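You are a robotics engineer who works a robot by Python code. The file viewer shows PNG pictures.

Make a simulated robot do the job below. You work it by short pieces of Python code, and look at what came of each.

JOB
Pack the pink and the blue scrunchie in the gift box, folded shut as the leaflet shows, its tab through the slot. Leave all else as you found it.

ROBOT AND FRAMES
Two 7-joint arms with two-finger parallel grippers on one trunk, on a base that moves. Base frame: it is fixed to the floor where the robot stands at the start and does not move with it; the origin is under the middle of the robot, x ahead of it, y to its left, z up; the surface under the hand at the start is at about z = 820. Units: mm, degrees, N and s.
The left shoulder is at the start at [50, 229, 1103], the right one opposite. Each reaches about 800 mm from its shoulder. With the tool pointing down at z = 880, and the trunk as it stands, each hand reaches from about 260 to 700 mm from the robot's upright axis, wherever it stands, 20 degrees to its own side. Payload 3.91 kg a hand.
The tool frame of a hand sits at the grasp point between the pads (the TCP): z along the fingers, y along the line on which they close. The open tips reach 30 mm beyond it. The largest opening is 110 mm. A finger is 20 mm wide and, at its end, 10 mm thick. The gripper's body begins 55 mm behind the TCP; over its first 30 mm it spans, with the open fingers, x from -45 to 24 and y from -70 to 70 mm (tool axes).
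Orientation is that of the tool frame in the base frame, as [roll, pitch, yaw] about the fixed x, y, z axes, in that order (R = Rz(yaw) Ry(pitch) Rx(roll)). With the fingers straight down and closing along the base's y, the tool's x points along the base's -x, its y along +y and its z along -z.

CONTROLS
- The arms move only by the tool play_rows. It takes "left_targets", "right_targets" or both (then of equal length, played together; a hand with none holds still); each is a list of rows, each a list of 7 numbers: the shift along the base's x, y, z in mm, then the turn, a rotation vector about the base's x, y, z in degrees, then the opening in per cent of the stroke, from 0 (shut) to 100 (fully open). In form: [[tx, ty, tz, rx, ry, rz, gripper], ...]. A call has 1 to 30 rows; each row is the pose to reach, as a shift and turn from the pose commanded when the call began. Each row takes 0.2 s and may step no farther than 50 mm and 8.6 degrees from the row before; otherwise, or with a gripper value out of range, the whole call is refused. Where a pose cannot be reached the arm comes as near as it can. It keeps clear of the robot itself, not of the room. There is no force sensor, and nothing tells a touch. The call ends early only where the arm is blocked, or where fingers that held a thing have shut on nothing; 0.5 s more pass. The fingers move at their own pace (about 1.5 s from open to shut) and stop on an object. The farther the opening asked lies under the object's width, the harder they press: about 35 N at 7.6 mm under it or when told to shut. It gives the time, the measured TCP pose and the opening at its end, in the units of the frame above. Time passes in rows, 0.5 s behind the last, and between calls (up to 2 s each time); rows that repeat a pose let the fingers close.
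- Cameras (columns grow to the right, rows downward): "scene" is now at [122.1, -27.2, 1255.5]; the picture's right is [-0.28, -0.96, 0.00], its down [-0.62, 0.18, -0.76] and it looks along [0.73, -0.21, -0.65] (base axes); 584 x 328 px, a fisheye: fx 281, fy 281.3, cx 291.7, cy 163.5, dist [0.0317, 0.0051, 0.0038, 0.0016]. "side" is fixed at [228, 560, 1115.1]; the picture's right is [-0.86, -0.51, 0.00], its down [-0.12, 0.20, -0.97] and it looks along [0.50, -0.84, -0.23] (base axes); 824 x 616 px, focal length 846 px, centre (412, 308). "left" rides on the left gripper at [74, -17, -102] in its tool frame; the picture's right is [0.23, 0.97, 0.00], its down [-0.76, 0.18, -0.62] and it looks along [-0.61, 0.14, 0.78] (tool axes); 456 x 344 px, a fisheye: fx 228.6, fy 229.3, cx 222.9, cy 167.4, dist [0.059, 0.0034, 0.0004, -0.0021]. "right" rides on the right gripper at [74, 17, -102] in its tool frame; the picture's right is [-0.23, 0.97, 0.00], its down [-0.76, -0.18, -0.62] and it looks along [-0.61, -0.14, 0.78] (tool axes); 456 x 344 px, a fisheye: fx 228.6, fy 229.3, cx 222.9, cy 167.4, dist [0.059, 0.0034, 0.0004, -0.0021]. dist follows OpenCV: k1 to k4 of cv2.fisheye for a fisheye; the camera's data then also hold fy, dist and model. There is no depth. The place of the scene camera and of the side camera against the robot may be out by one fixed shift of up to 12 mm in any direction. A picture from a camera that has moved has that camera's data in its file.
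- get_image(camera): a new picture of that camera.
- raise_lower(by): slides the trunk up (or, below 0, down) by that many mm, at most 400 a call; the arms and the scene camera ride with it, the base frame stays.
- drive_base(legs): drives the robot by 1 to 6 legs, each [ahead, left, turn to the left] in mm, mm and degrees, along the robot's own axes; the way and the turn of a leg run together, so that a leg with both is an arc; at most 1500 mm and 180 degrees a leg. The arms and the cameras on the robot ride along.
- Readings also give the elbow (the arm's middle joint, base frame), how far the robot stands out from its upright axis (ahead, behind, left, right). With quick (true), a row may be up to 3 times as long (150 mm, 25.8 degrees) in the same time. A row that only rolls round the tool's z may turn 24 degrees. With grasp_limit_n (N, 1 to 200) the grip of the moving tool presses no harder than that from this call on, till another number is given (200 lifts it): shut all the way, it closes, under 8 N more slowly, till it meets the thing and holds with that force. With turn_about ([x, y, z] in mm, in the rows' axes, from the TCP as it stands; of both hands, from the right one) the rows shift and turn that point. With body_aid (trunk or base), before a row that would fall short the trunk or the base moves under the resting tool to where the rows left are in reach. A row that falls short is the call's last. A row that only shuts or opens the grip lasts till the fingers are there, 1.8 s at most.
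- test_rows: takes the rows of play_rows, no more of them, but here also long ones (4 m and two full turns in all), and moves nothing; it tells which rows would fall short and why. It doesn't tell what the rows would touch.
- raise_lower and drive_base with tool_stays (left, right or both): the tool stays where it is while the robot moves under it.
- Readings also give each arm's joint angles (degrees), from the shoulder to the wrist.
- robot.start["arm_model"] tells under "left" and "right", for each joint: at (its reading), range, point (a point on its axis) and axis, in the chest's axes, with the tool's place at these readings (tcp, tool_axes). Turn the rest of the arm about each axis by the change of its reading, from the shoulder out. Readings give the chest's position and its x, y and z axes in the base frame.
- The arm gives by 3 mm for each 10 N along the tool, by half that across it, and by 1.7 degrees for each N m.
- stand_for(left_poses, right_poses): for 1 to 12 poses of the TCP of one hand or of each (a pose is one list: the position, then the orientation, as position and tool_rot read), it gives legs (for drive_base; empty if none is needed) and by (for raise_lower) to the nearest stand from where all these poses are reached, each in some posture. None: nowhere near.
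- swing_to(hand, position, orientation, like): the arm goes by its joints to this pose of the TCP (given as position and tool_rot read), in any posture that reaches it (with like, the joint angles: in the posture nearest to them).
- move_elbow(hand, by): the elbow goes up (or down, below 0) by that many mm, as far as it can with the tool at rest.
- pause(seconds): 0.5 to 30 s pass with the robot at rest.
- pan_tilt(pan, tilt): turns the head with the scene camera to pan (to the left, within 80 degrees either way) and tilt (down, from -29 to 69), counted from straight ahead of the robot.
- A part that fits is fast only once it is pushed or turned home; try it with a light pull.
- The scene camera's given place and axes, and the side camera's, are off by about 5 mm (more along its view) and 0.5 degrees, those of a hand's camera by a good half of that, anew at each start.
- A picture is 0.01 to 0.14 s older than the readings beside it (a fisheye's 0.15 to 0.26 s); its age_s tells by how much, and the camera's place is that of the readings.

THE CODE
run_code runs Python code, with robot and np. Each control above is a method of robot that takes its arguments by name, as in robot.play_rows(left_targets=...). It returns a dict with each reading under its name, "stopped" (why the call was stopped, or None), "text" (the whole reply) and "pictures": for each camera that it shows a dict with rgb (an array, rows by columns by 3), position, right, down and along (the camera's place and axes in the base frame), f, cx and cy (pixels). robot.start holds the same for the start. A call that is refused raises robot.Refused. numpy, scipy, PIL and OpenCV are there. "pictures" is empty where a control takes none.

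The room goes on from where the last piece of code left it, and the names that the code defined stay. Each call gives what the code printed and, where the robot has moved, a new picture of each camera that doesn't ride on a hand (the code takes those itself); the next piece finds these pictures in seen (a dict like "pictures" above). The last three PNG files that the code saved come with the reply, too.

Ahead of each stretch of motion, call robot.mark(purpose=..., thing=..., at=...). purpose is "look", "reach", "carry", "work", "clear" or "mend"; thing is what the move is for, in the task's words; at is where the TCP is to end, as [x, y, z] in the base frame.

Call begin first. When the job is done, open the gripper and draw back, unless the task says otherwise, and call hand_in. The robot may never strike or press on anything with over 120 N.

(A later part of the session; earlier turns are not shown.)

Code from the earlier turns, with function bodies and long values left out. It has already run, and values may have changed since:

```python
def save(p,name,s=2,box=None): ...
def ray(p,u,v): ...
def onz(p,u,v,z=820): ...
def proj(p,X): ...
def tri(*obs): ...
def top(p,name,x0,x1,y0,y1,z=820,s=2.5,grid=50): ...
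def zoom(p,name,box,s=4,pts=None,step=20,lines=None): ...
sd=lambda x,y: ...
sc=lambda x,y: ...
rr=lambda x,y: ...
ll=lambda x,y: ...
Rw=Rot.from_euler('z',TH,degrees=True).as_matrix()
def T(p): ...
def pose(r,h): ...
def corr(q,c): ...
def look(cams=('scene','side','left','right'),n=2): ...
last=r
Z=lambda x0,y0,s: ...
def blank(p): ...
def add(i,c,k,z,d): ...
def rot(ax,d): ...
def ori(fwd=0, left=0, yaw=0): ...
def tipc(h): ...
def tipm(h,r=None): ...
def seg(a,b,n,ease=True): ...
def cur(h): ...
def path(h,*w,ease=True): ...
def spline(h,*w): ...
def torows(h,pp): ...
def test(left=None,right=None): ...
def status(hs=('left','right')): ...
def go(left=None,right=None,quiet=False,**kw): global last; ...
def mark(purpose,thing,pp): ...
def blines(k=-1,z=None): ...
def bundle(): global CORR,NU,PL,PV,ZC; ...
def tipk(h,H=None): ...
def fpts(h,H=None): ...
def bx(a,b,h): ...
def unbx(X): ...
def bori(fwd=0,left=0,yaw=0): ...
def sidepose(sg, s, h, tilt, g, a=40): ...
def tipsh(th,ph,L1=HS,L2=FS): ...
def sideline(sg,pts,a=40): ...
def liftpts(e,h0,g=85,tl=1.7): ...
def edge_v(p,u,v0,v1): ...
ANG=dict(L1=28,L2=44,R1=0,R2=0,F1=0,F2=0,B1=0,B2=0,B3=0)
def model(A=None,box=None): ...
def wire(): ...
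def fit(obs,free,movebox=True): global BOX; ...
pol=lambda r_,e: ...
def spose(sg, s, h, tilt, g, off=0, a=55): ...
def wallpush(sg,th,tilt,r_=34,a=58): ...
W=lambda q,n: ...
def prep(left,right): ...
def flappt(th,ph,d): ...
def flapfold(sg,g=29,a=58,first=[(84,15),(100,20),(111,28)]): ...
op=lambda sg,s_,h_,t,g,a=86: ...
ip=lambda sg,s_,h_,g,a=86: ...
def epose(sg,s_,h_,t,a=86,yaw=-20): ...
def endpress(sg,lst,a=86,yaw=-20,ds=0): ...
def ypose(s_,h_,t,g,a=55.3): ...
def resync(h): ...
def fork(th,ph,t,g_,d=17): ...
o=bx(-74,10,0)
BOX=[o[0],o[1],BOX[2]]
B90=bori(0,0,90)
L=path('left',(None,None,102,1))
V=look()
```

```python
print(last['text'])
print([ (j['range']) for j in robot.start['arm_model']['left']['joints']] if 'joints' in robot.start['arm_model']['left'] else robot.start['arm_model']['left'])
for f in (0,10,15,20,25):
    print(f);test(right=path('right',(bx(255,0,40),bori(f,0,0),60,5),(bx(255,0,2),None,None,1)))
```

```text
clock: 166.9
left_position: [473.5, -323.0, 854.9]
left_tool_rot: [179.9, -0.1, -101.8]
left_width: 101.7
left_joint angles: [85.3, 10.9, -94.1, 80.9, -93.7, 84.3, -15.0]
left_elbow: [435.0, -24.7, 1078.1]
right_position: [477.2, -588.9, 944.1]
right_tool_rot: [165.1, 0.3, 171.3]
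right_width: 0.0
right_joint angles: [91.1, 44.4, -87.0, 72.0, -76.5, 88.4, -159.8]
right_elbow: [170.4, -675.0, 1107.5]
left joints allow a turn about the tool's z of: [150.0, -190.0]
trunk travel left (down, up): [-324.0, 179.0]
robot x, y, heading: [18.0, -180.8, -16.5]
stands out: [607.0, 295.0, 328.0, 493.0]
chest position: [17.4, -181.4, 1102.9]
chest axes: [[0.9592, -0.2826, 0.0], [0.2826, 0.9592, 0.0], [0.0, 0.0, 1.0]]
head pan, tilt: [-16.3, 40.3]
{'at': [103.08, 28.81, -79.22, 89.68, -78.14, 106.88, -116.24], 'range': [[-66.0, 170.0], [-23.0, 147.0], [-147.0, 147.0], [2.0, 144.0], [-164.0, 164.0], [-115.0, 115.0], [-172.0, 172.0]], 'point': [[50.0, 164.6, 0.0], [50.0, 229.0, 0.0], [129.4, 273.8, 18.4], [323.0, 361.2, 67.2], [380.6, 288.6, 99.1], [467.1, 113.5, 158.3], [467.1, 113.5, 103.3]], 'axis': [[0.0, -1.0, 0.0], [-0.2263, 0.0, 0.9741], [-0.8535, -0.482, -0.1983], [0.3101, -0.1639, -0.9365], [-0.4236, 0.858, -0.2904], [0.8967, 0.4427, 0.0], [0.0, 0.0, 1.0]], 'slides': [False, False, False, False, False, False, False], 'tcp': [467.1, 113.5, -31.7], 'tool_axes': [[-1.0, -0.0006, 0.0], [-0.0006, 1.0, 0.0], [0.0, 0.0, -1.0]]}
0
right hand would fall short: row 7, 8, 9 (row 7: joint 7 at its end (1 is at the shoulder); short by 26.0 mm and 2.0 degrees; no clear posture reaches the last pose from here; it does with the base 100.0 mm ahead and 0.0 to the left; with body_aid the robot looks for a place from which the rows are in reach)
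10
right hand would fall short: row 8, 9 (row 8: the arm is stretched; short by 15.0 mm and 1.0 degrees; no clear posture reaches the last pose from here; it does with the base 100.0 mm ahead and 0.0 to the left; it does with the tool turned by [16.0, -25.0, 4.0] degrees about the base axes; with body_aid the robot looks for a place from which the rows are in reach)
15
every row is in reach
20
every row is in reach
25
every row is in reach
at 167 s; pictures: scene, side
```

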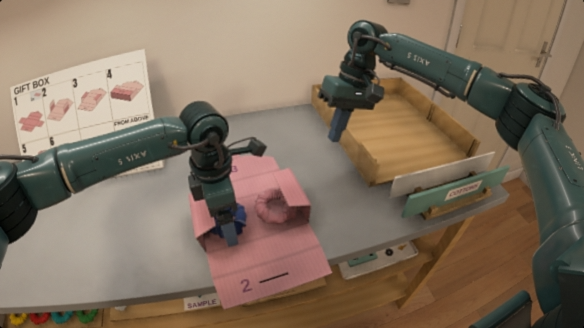

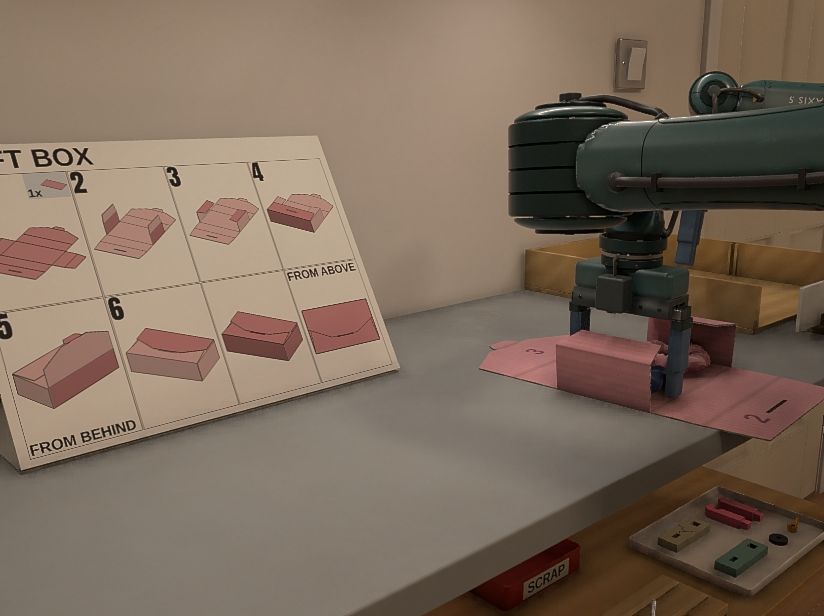

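```python
def Rb(): return rot('z',BOX[2])
def supp(M,n,hx=9,hy=9):
    # how far the shut fingertip stands out from its centre along n (box axes)
    nn=Rb()@np.array(n,float);return abs(M[:,0]@nn)*hx+abs(M[:,1]@nn)*hy
cs=lambda d:np.cos(np.radians(d));sn=lambda d:np.sin(np.radians(d))
MF=rot('z',BOX[2]+15)@ori(0,-55,90)
L1=spline('left',(bx(57,49,45),None,None,2),(bx(45,60,85),None,85,2),(bx(-40,135,75),rot('z',BOX[2]+8)@ori(0,-30,90),30,4),(bx(-104,135,5),MF,0,4),(bx(-106,118,-21),None,0,2),(bx(-100,82,-22),None,0,3))
RP=bori(0,0,-90)
R1=[cur('right')]*2+spline('right',(bx(118,-150,95),bori(0,8,-45),30,6),(bx(115,-10,85),bori(0,0,-88),65,5),(bx(113,-1.5,45),RP,65,2),(bx(113,-1.5,12),RP,65,2))
def frontarc(M,b=82,r=100,rho=45,end=92):
    o=[]
    ps=np.degrees(np.arccos((supp(M,(1,0,0))+.7-2)/r))
    for p in np.linspace(-12.5,ps,11)[1:]: o.append((bx(-r*cs(p),b,r*sn(p)),M,0))
    for p in np.linspace(0,end,8)[1:]:
        n=np.array([-cs(p),0,sn(p)]);q=np.array([1.5,b,55.5])+rho*np.array([sn(p),0,cs(p)])+n*(supp(M,n)+.7);o.append((bx(*q),M,0))
    return o
L2=frontarc(MF)
print(len(L1),len(R1),[unbx(p[0]).round() for p in L2])
test(left=L1,right=R1);test(left=L1+L2,right=R1)
```

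```text
17 17 [array([-100.,   82.,   -5.]), array([-99.,  82.,  12.]), array([-96.,  82.,  29.]), array([-89.,  82.,  45.]), array([-81.,  82.,  59.]), array([-69.,  82.,  72.]), array([-56.,  82.,  83.]), array([-41.,  82.,  91.]), array([-25.,  82.,  97.]), array([ -9.,  82., 100.]), array([  2.,  82., 101.]), array([ 12.,  82., 101.]), array([22., 82., 97.]), array([31., 82., 92.]), array([38., 82., 84.]), array([44., 82., 73.]), array([47., 82., 62.])]
every row is in reach
every row is in reach
at 167 s; pictures: scene, side
```

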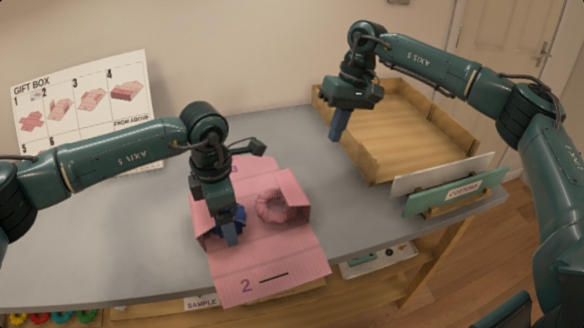

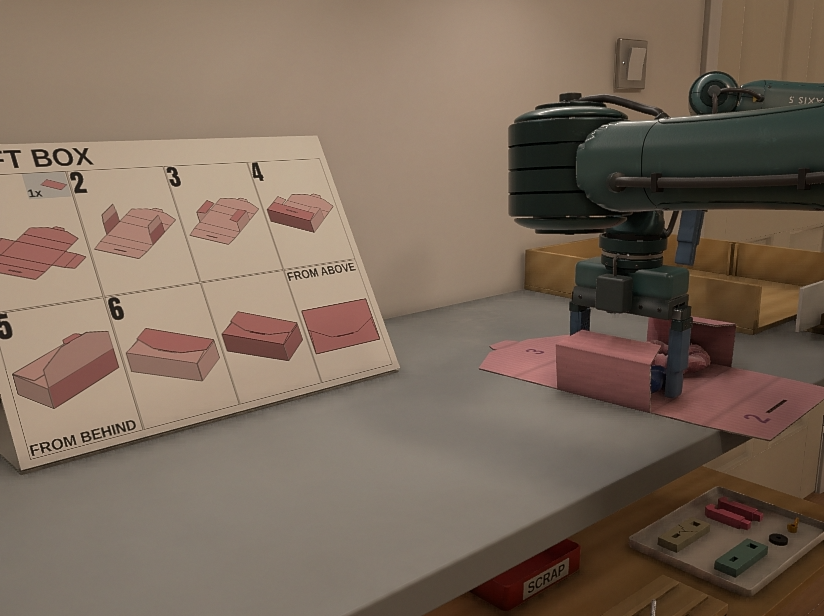

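```python
mark('reach','gift box front flap',L1[:14])
ok=go(left=L1[:14],right=R1)
V=look()
zoom(V['side'],'b.png',(440,240,824,520),3.5,lines=wire(),pts=fpts('left')+fpts('right'))
zoom(V['right'],'a.png',(0,0,456,344),2.5,lines=wire())
zoom(V['left'],'c.png',(0,0,456,344),2.5,lines=wire())
```

```text
left tip [ 377.4 -117.8  800.7] tcp err [-0.5 -1.7  1.3] rot err [0.  0.  0.1] w 35.8 [43.2, 63.5, -85.0, 135.9, -141.4, 25.3, 12.1]
right tip [ 606.  -214.5  831.9] tcp err [-0.8  0.8 -0.5] rot err [-0.   0.2 -0.1] w 65.8 [89.2, 13.9, -98.9, 70.2, -87.5, 81.3, -38.6]
at 173 s; pictures: scene, side, b.png, a.png, c.png
```

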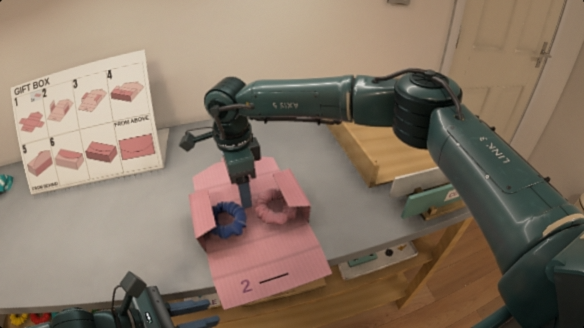

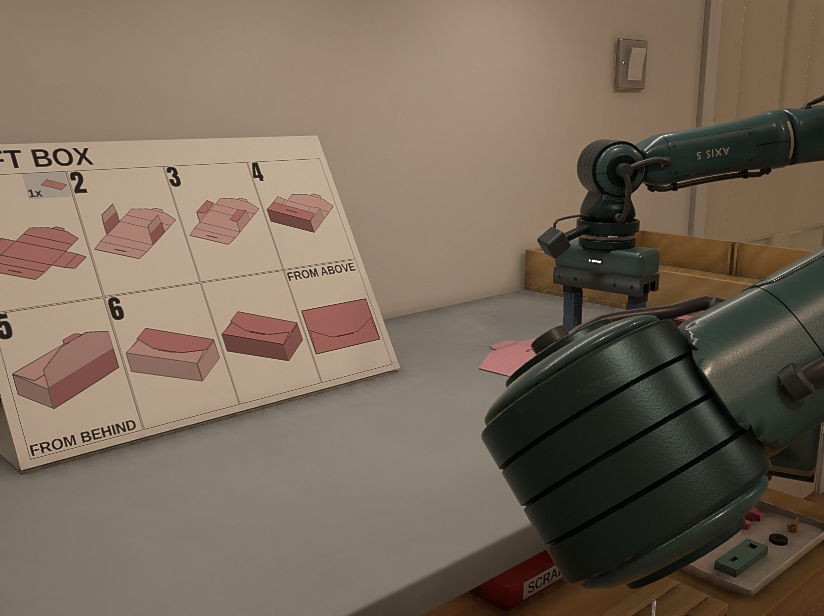

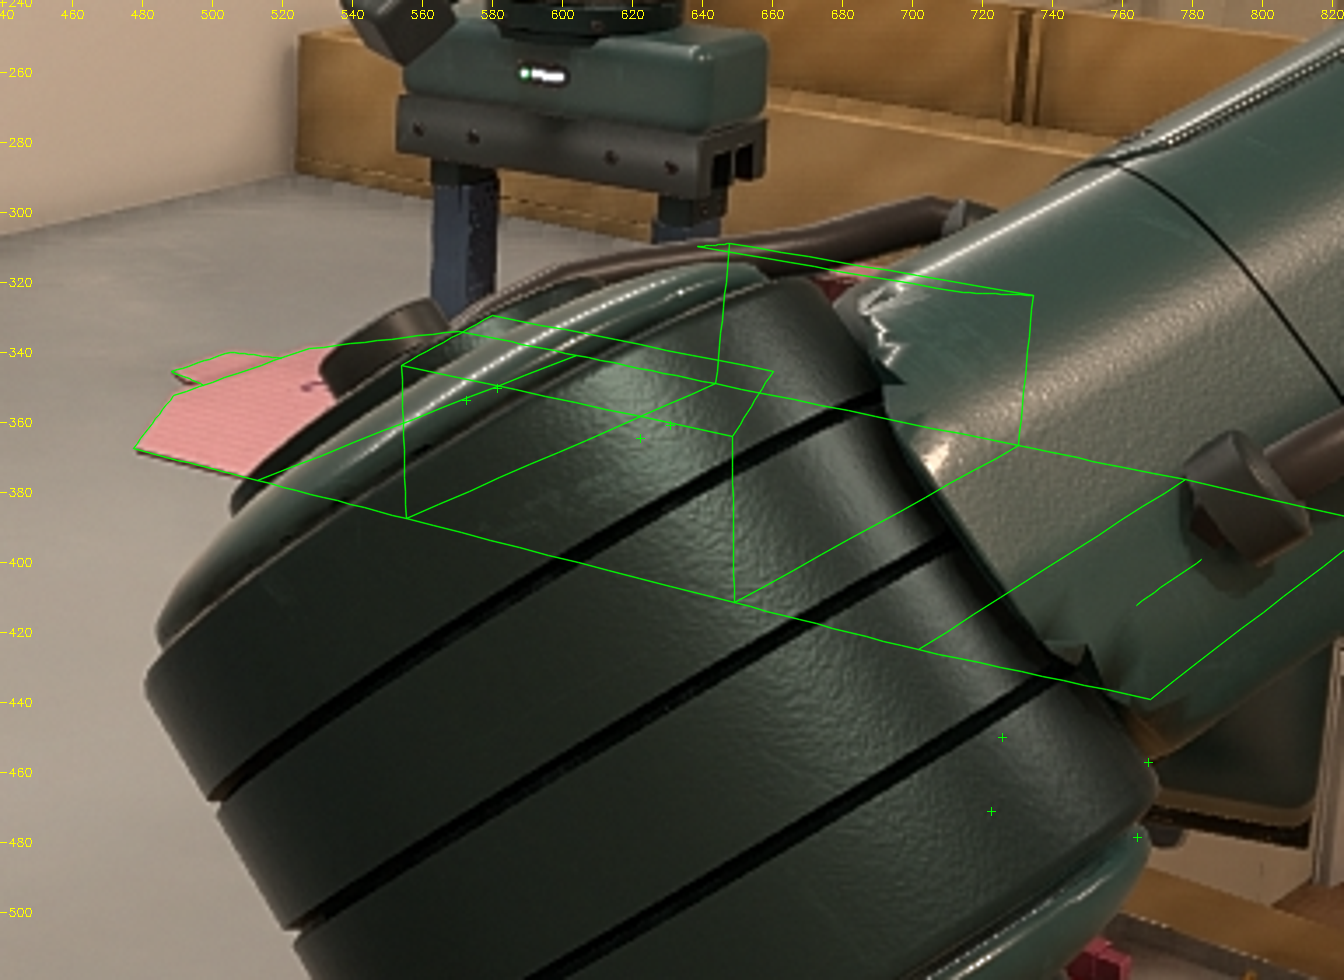

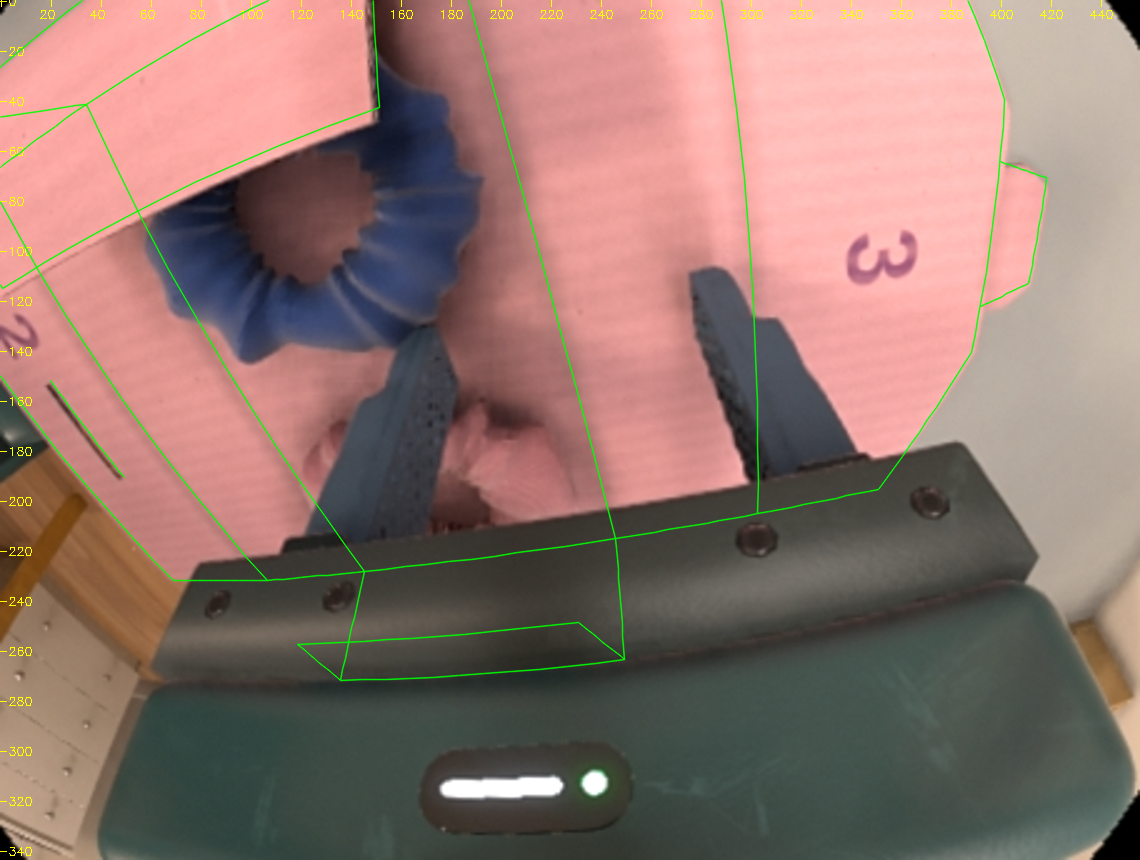

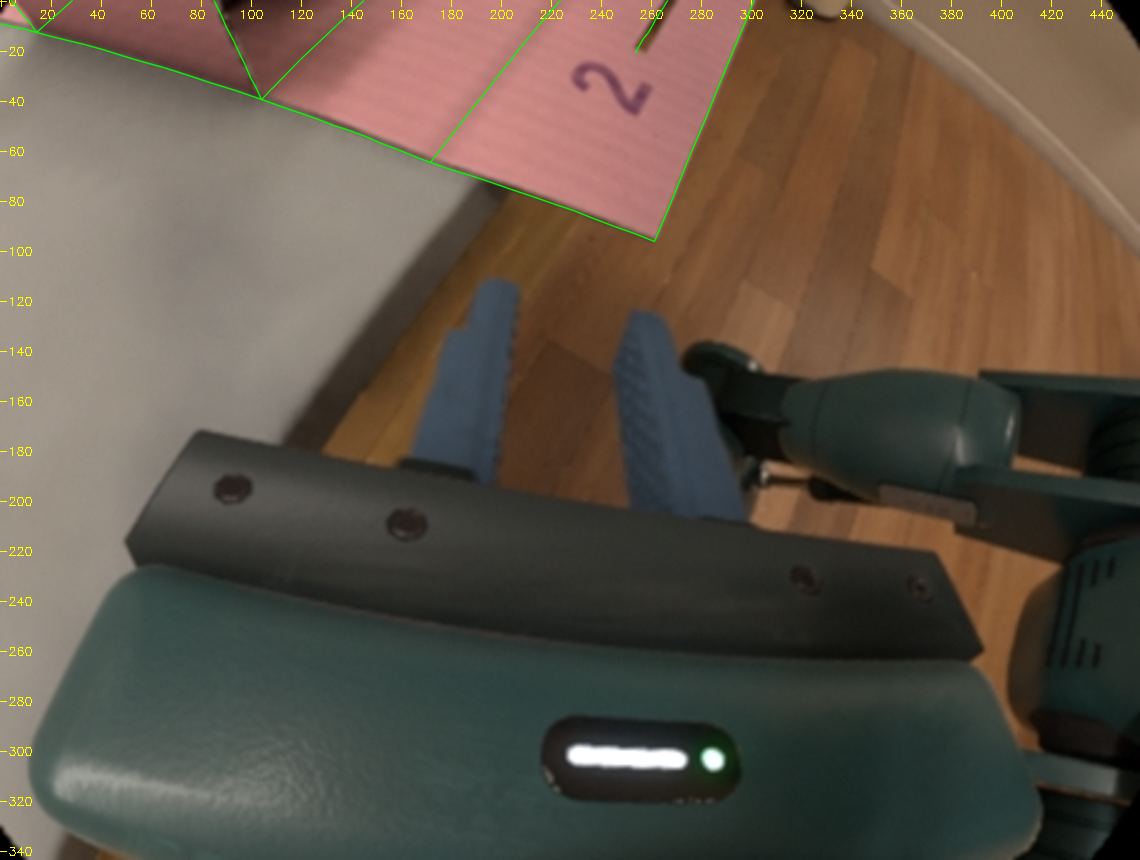

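```python
print(Rw.T@np.array(last['left_elbow']))
R2=path('right',(bx(113,-2,-3.5),None,None,3))
mark('work','gift box floor',R2)
ok=go(right=R2,left=[cur('left')],grasp_limit_n=200)
if ok and last['left_width']<8:
    mark('reach','gift box front flap',L1)
    ok=go(left=L1[14:])
V=look()
print(Rw.T@np.array(last['left_elbow']))
zoom(V['scene'],'b.png',(120,130,350,328),5,lines=wire())
zoom(V['right'],'a.png',(0,0,456,344),2.5,lines=wire())
zoom(V['left'],'c.png',(0,0,456,344),2.5,lines=wire())
```

```text
[224.88683633 327.68521609 993.2       ]
left tip [ 376.9 -117.8  801. ] tcp err [-1.  -1.7  1.6] rot err [ 0. -0. -0.] w 0.0 [43.2, 63.5, -85.0, 135.9, -141.4, 25.3, 12.1]
right tip [ 607.3 -214.6  821.6] tcp err [0.4 1.1 4.7] rot err [ 0. -0. -0.] w 65.5 [88.2, 13.7, -99.3, 69.7, -88.2, 80.3, -38.8]
left tip [ 387.3 -151.9  796.7] tcp err [ 0.1 -0.5 -1.7] rot err [ 0. -0. -0.] w 0.0 [43.3, 55.3, -84.0, 133.6, -145.7, 30.8, 17.2]
[249.74902673 307.6145537  962.6       ]
at 175 s; pictures: scene, side, b.png, a.png, c.png
```

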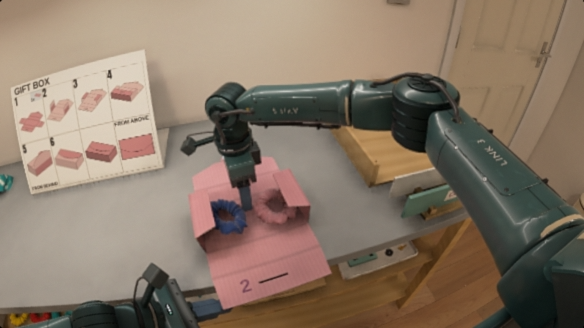

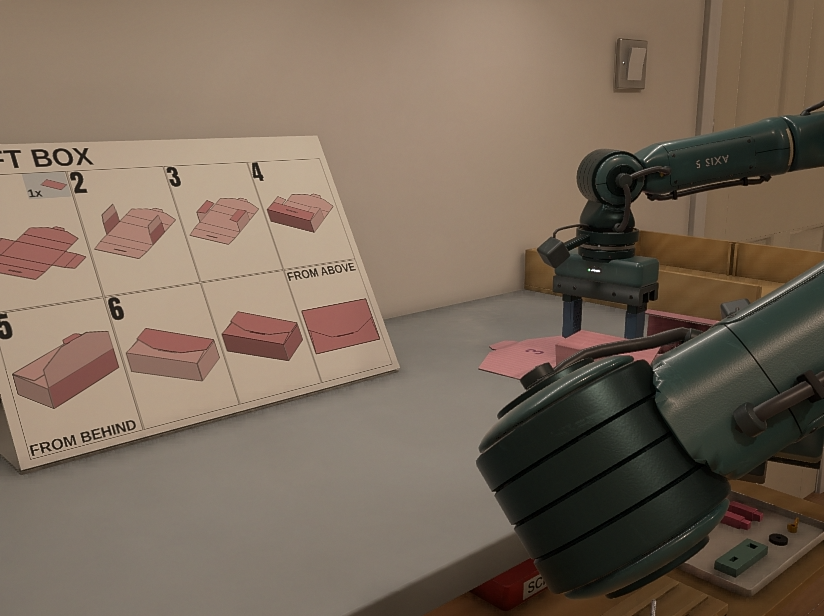

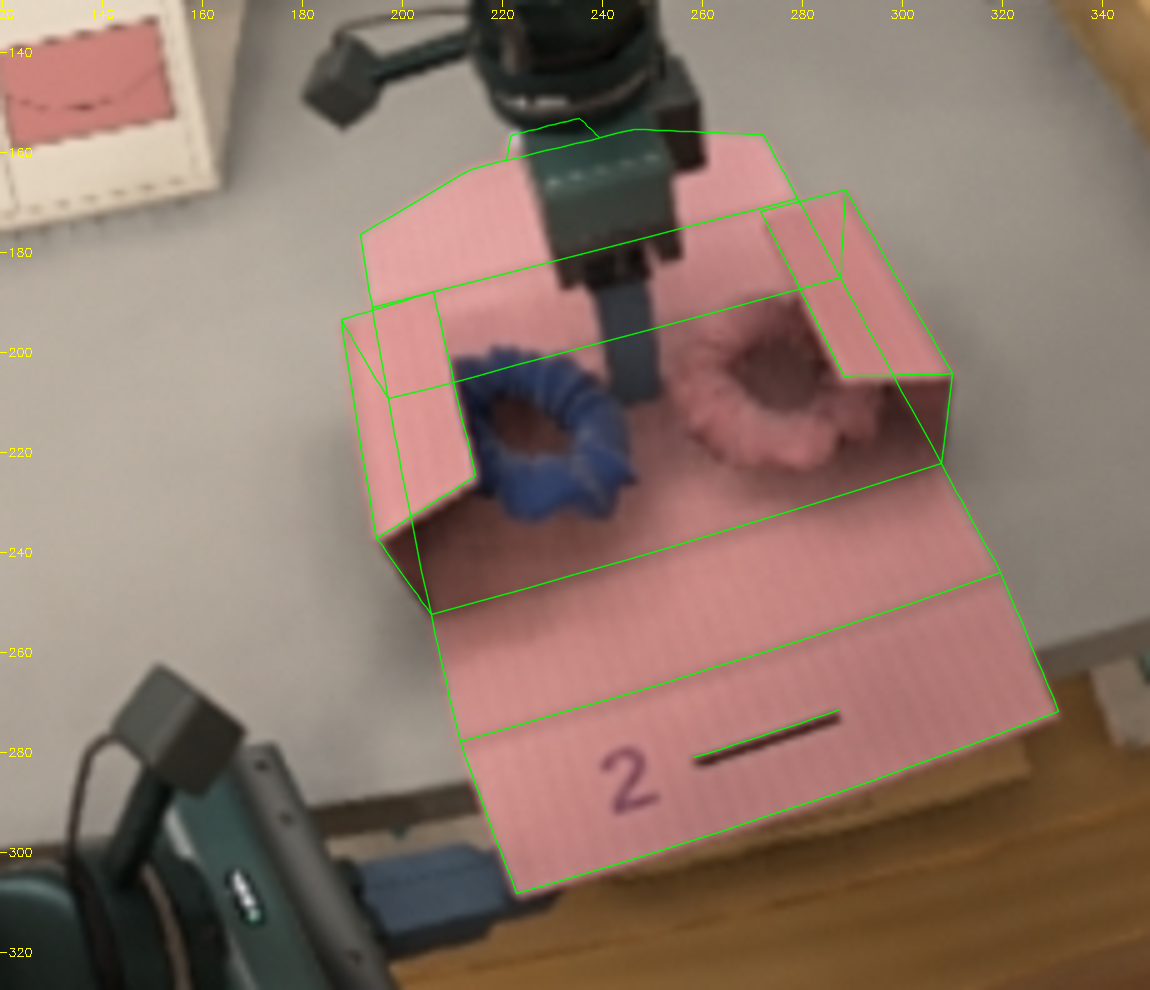

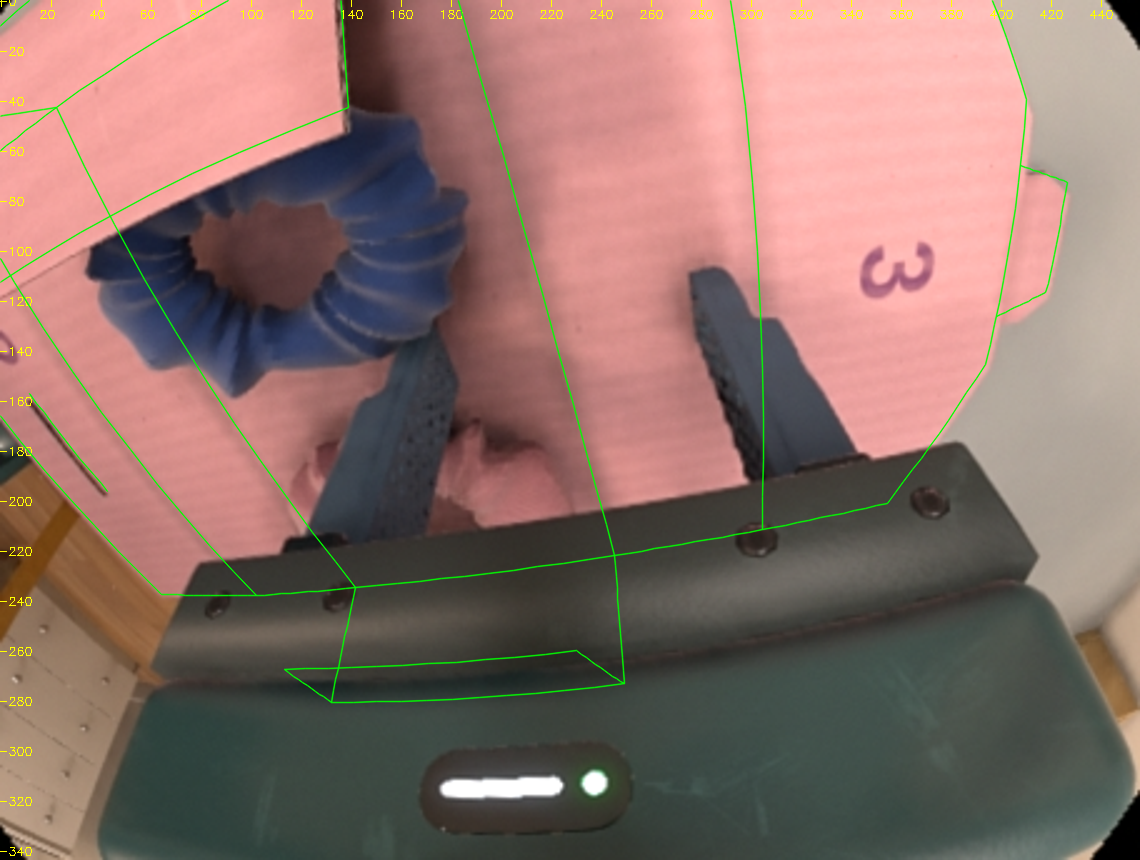

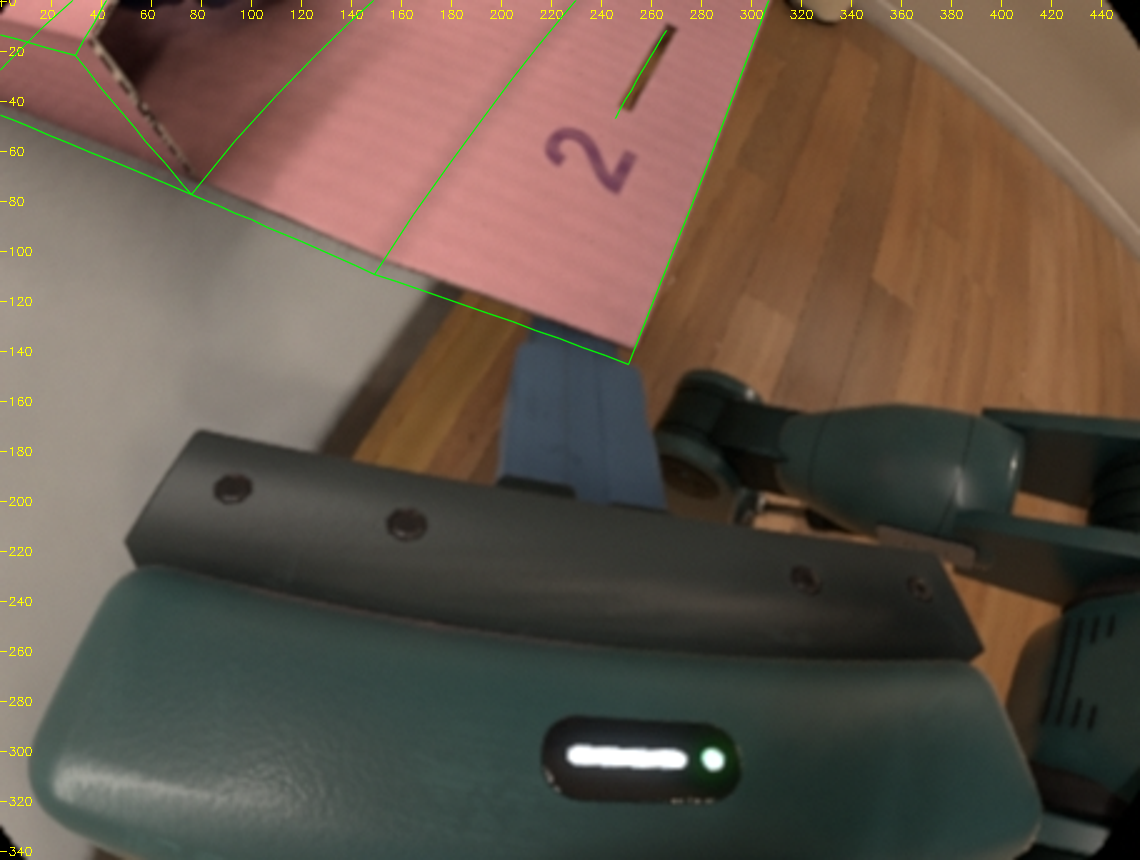

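```python
L2=frontarc(MF,b=80,r=97,rho=44)
mark('work','gift box front wall',L2[:10])
ok=go(left=L2[:10])
V=look();ANG['F1']=90
print(Rw.T@np.array(last['left_elbow']))
zoom(V['scene'],'b.png',(120,110,350,308),5,lines=wire())
zoom(V['side'],'a.png',(440,200,824,460),3.5,lines=wire())
zoom(V['left'],'c.png',(0,0,456,344),2.5,lines=wire())
```

```text
left tip [ 476.9 -146.7  916.9] tcp err [-1.3 -1.5 -0.1] rot err [ 0. -0. -0.] w 0.0 [67.3, 53.9, -77.5, 127.5, -106.3, 38.2, 2.6]
[ 298.20623149  301.77081287 1030.6       ]
at 178 s; pictures: scene, side, b.png, a.png, c.png
```

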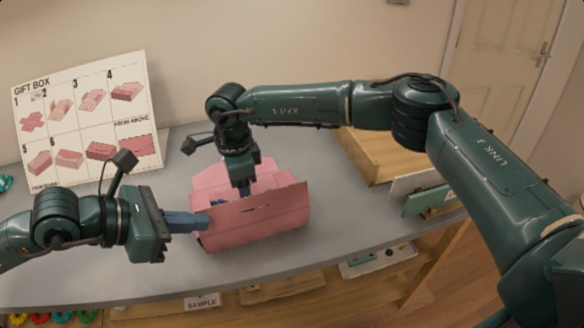

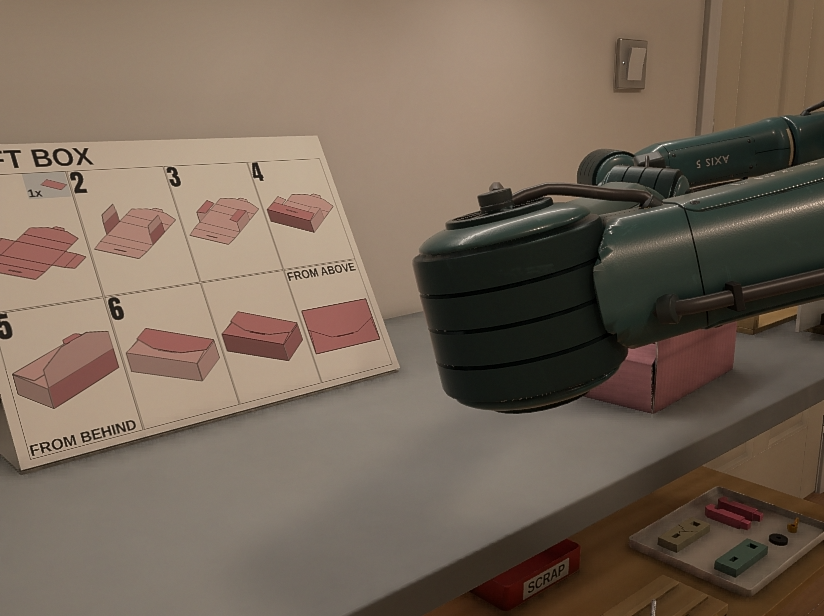

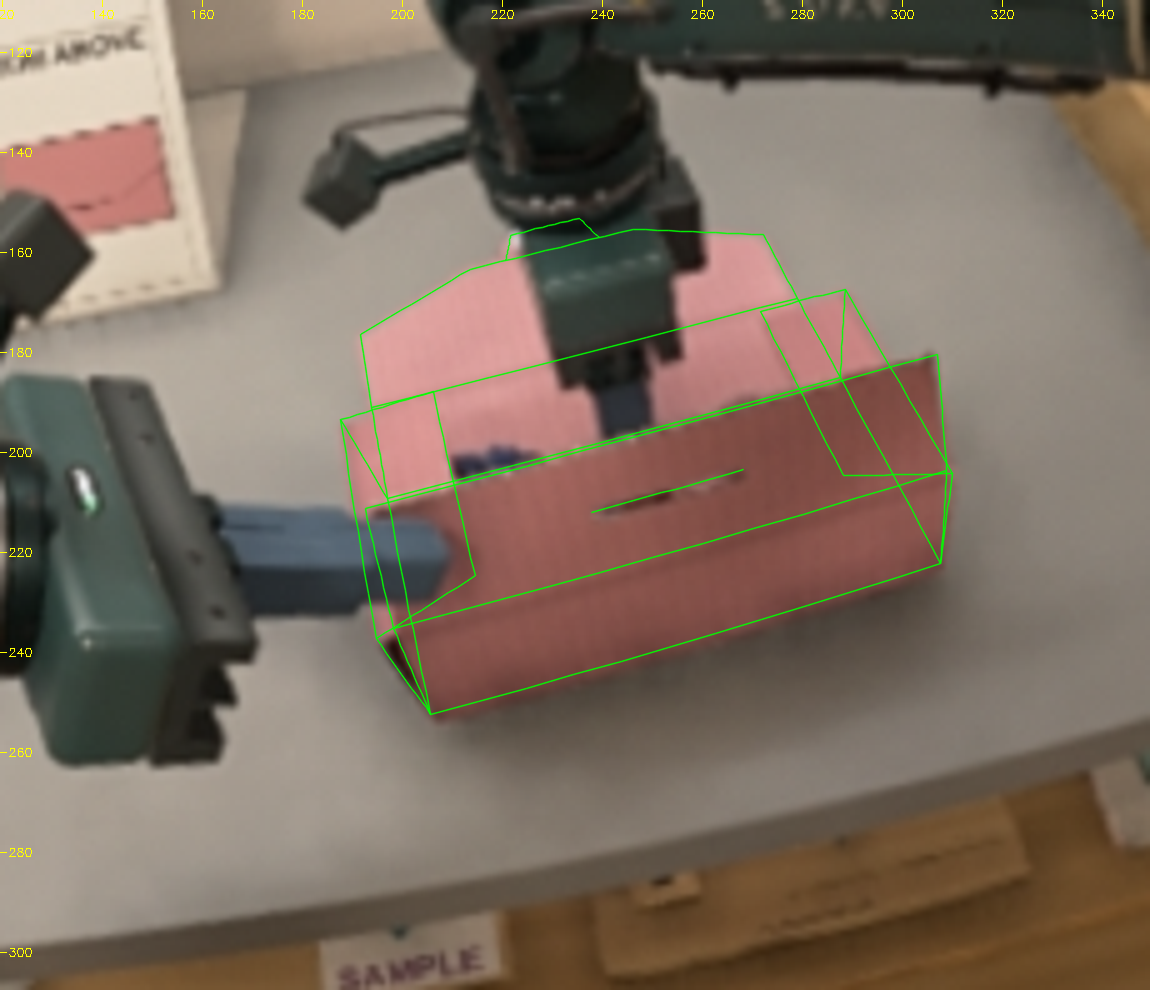

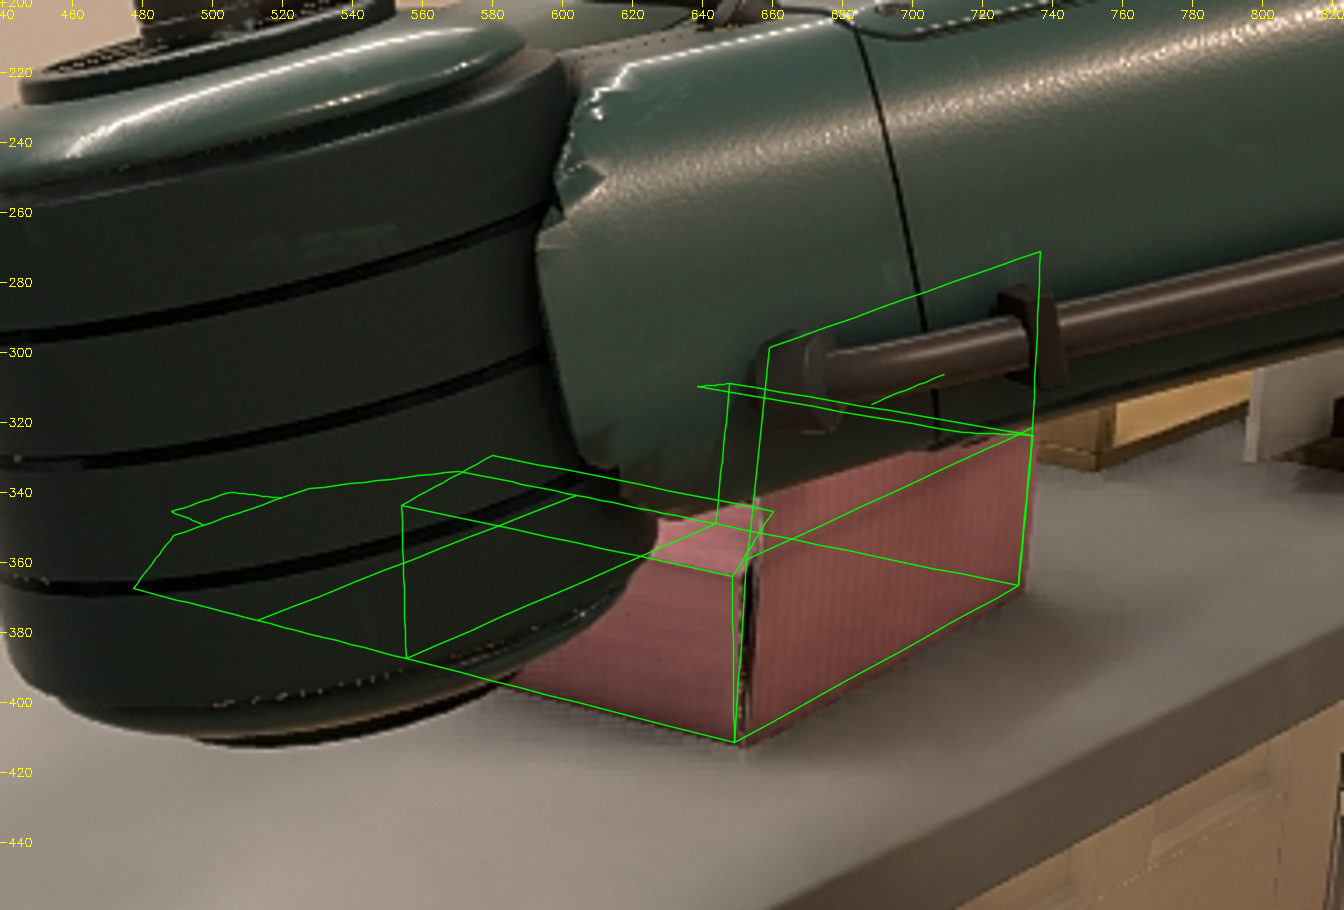

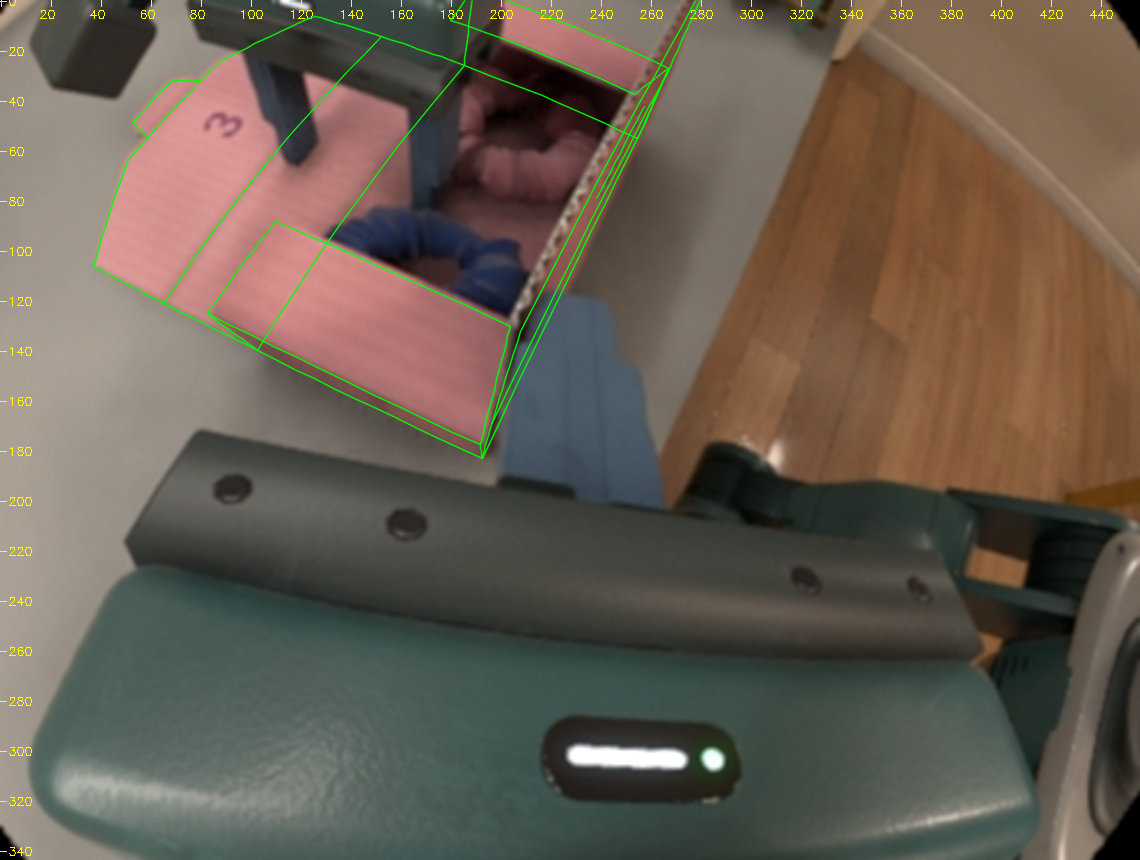

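```python
mark('work','gift box front flap',L2)
ok=go(left=L2[10:13])
V=look();ANG['F1']=90;ANG['F2']=39
zoom(V['scene'],'b.png',(120,110,350,308),5,lines=wire())
zoom(V['right'],'a.png',(0,0,456,344),2.5,lines=wire())
zoom(V['left'],'c.png',(0,0,456,344),2.5,lines=wire())
```

```text
left tip [ 504.9 -141.9  915.8] tcp err [-2.7  0.5 -1. ] rot err [ 0.2  0.4 -0. ] w 0.0 [69.4, 52.3, -78.5, 121.3, -99.3, 37.6, -4.4]
at 179 s; pictures: scene, side, b.png, a.png, c.png
```

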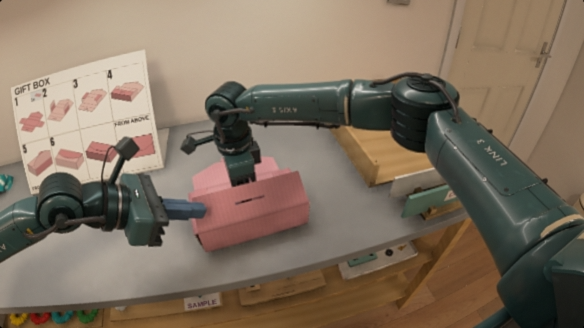

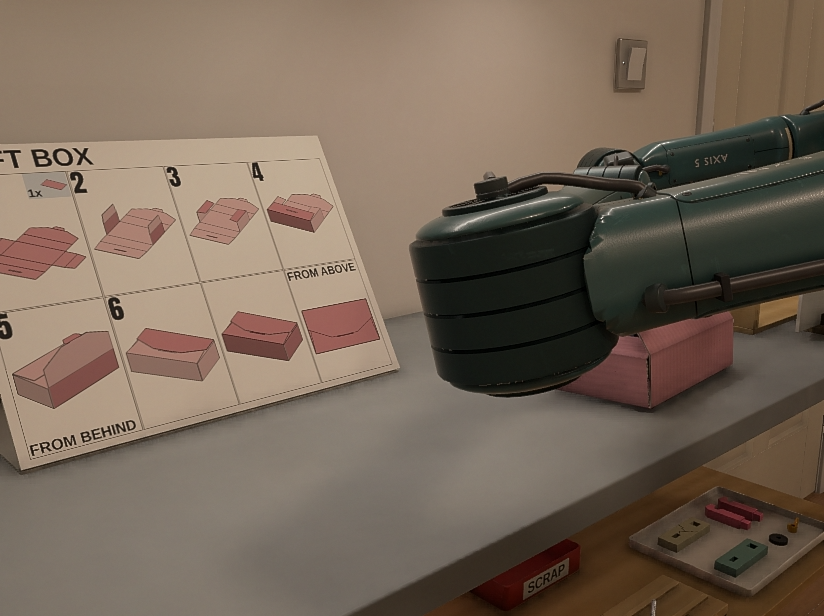

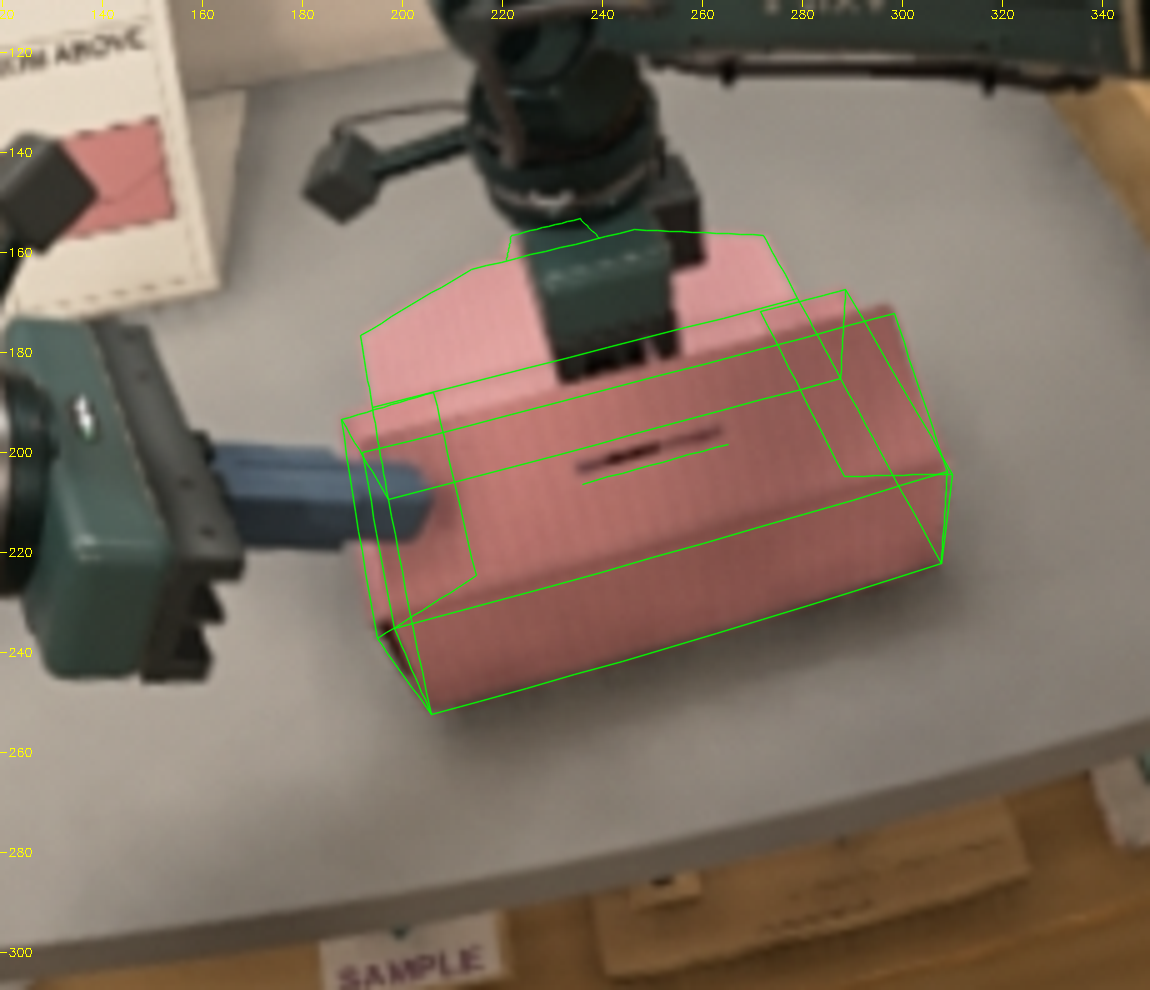

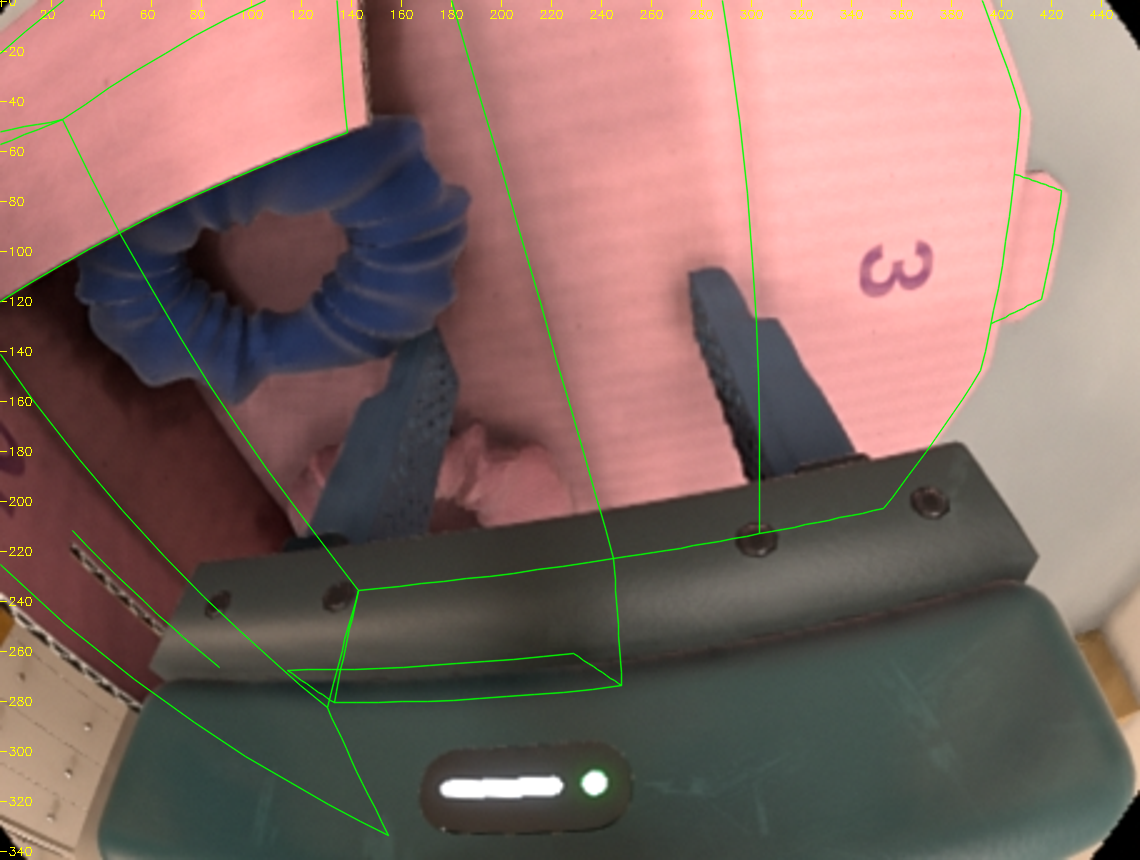

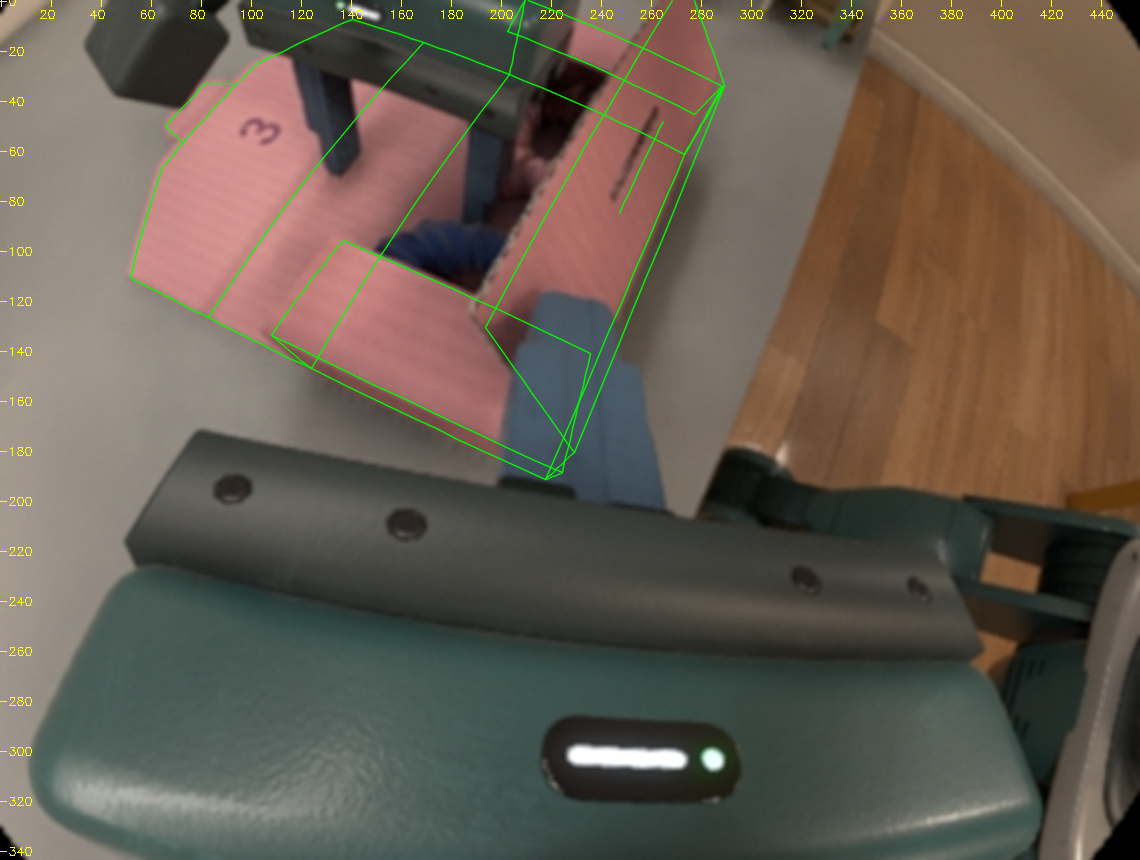

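```python
L3=[(p+Rb()@np.array([-d,0,0]),M,g) for (p,M,g),d in zip(L2[13:],(2,4,5,5))]
mark('work','gift box front flap',L3)
ok=go(left=L3)
V=look();ANG['F1']=90;ANG['F2']=90;status()
zoom(V['scene'],'b.png',(120,110,350,308),5,lines=wire())
zoom(V['side'],'a.png',(440,200,824,460),3.5,lines=wire())
zoom(V['left'],'c.png',(0,0,456,344),2.5,lines=wire())
```

```text
left tip [ 527.1 -143.5  882.9] tcp err [-0.5 -2.8 -0.1] rot err [-0.3 -0.3  0. ] w 0.0 [65.9, 49.9, -79.6, 115.1, -98.2, 34.1, -11.3]
left tip [ 527.1 -143.5  882.9] tcp err [-0.5 -2.8 -0.1] rot err [-0.3 -0.3  0. ] w 0.0 [65.9, 49.9, -79.6, 115.1, -98.2, 34.1, -11.3]
right tip [ 607.5 -214.7  821.9] tcp err [0.6 1.1 5. ] rot err [ 0.  -0.1 -0.1] w 65.3 [88.3, 13.6, -99.3, 69.6, -88.2, 80.3, -38.7]
at 180 s; pictures: scene, side, b.png, a.png, c.png
```

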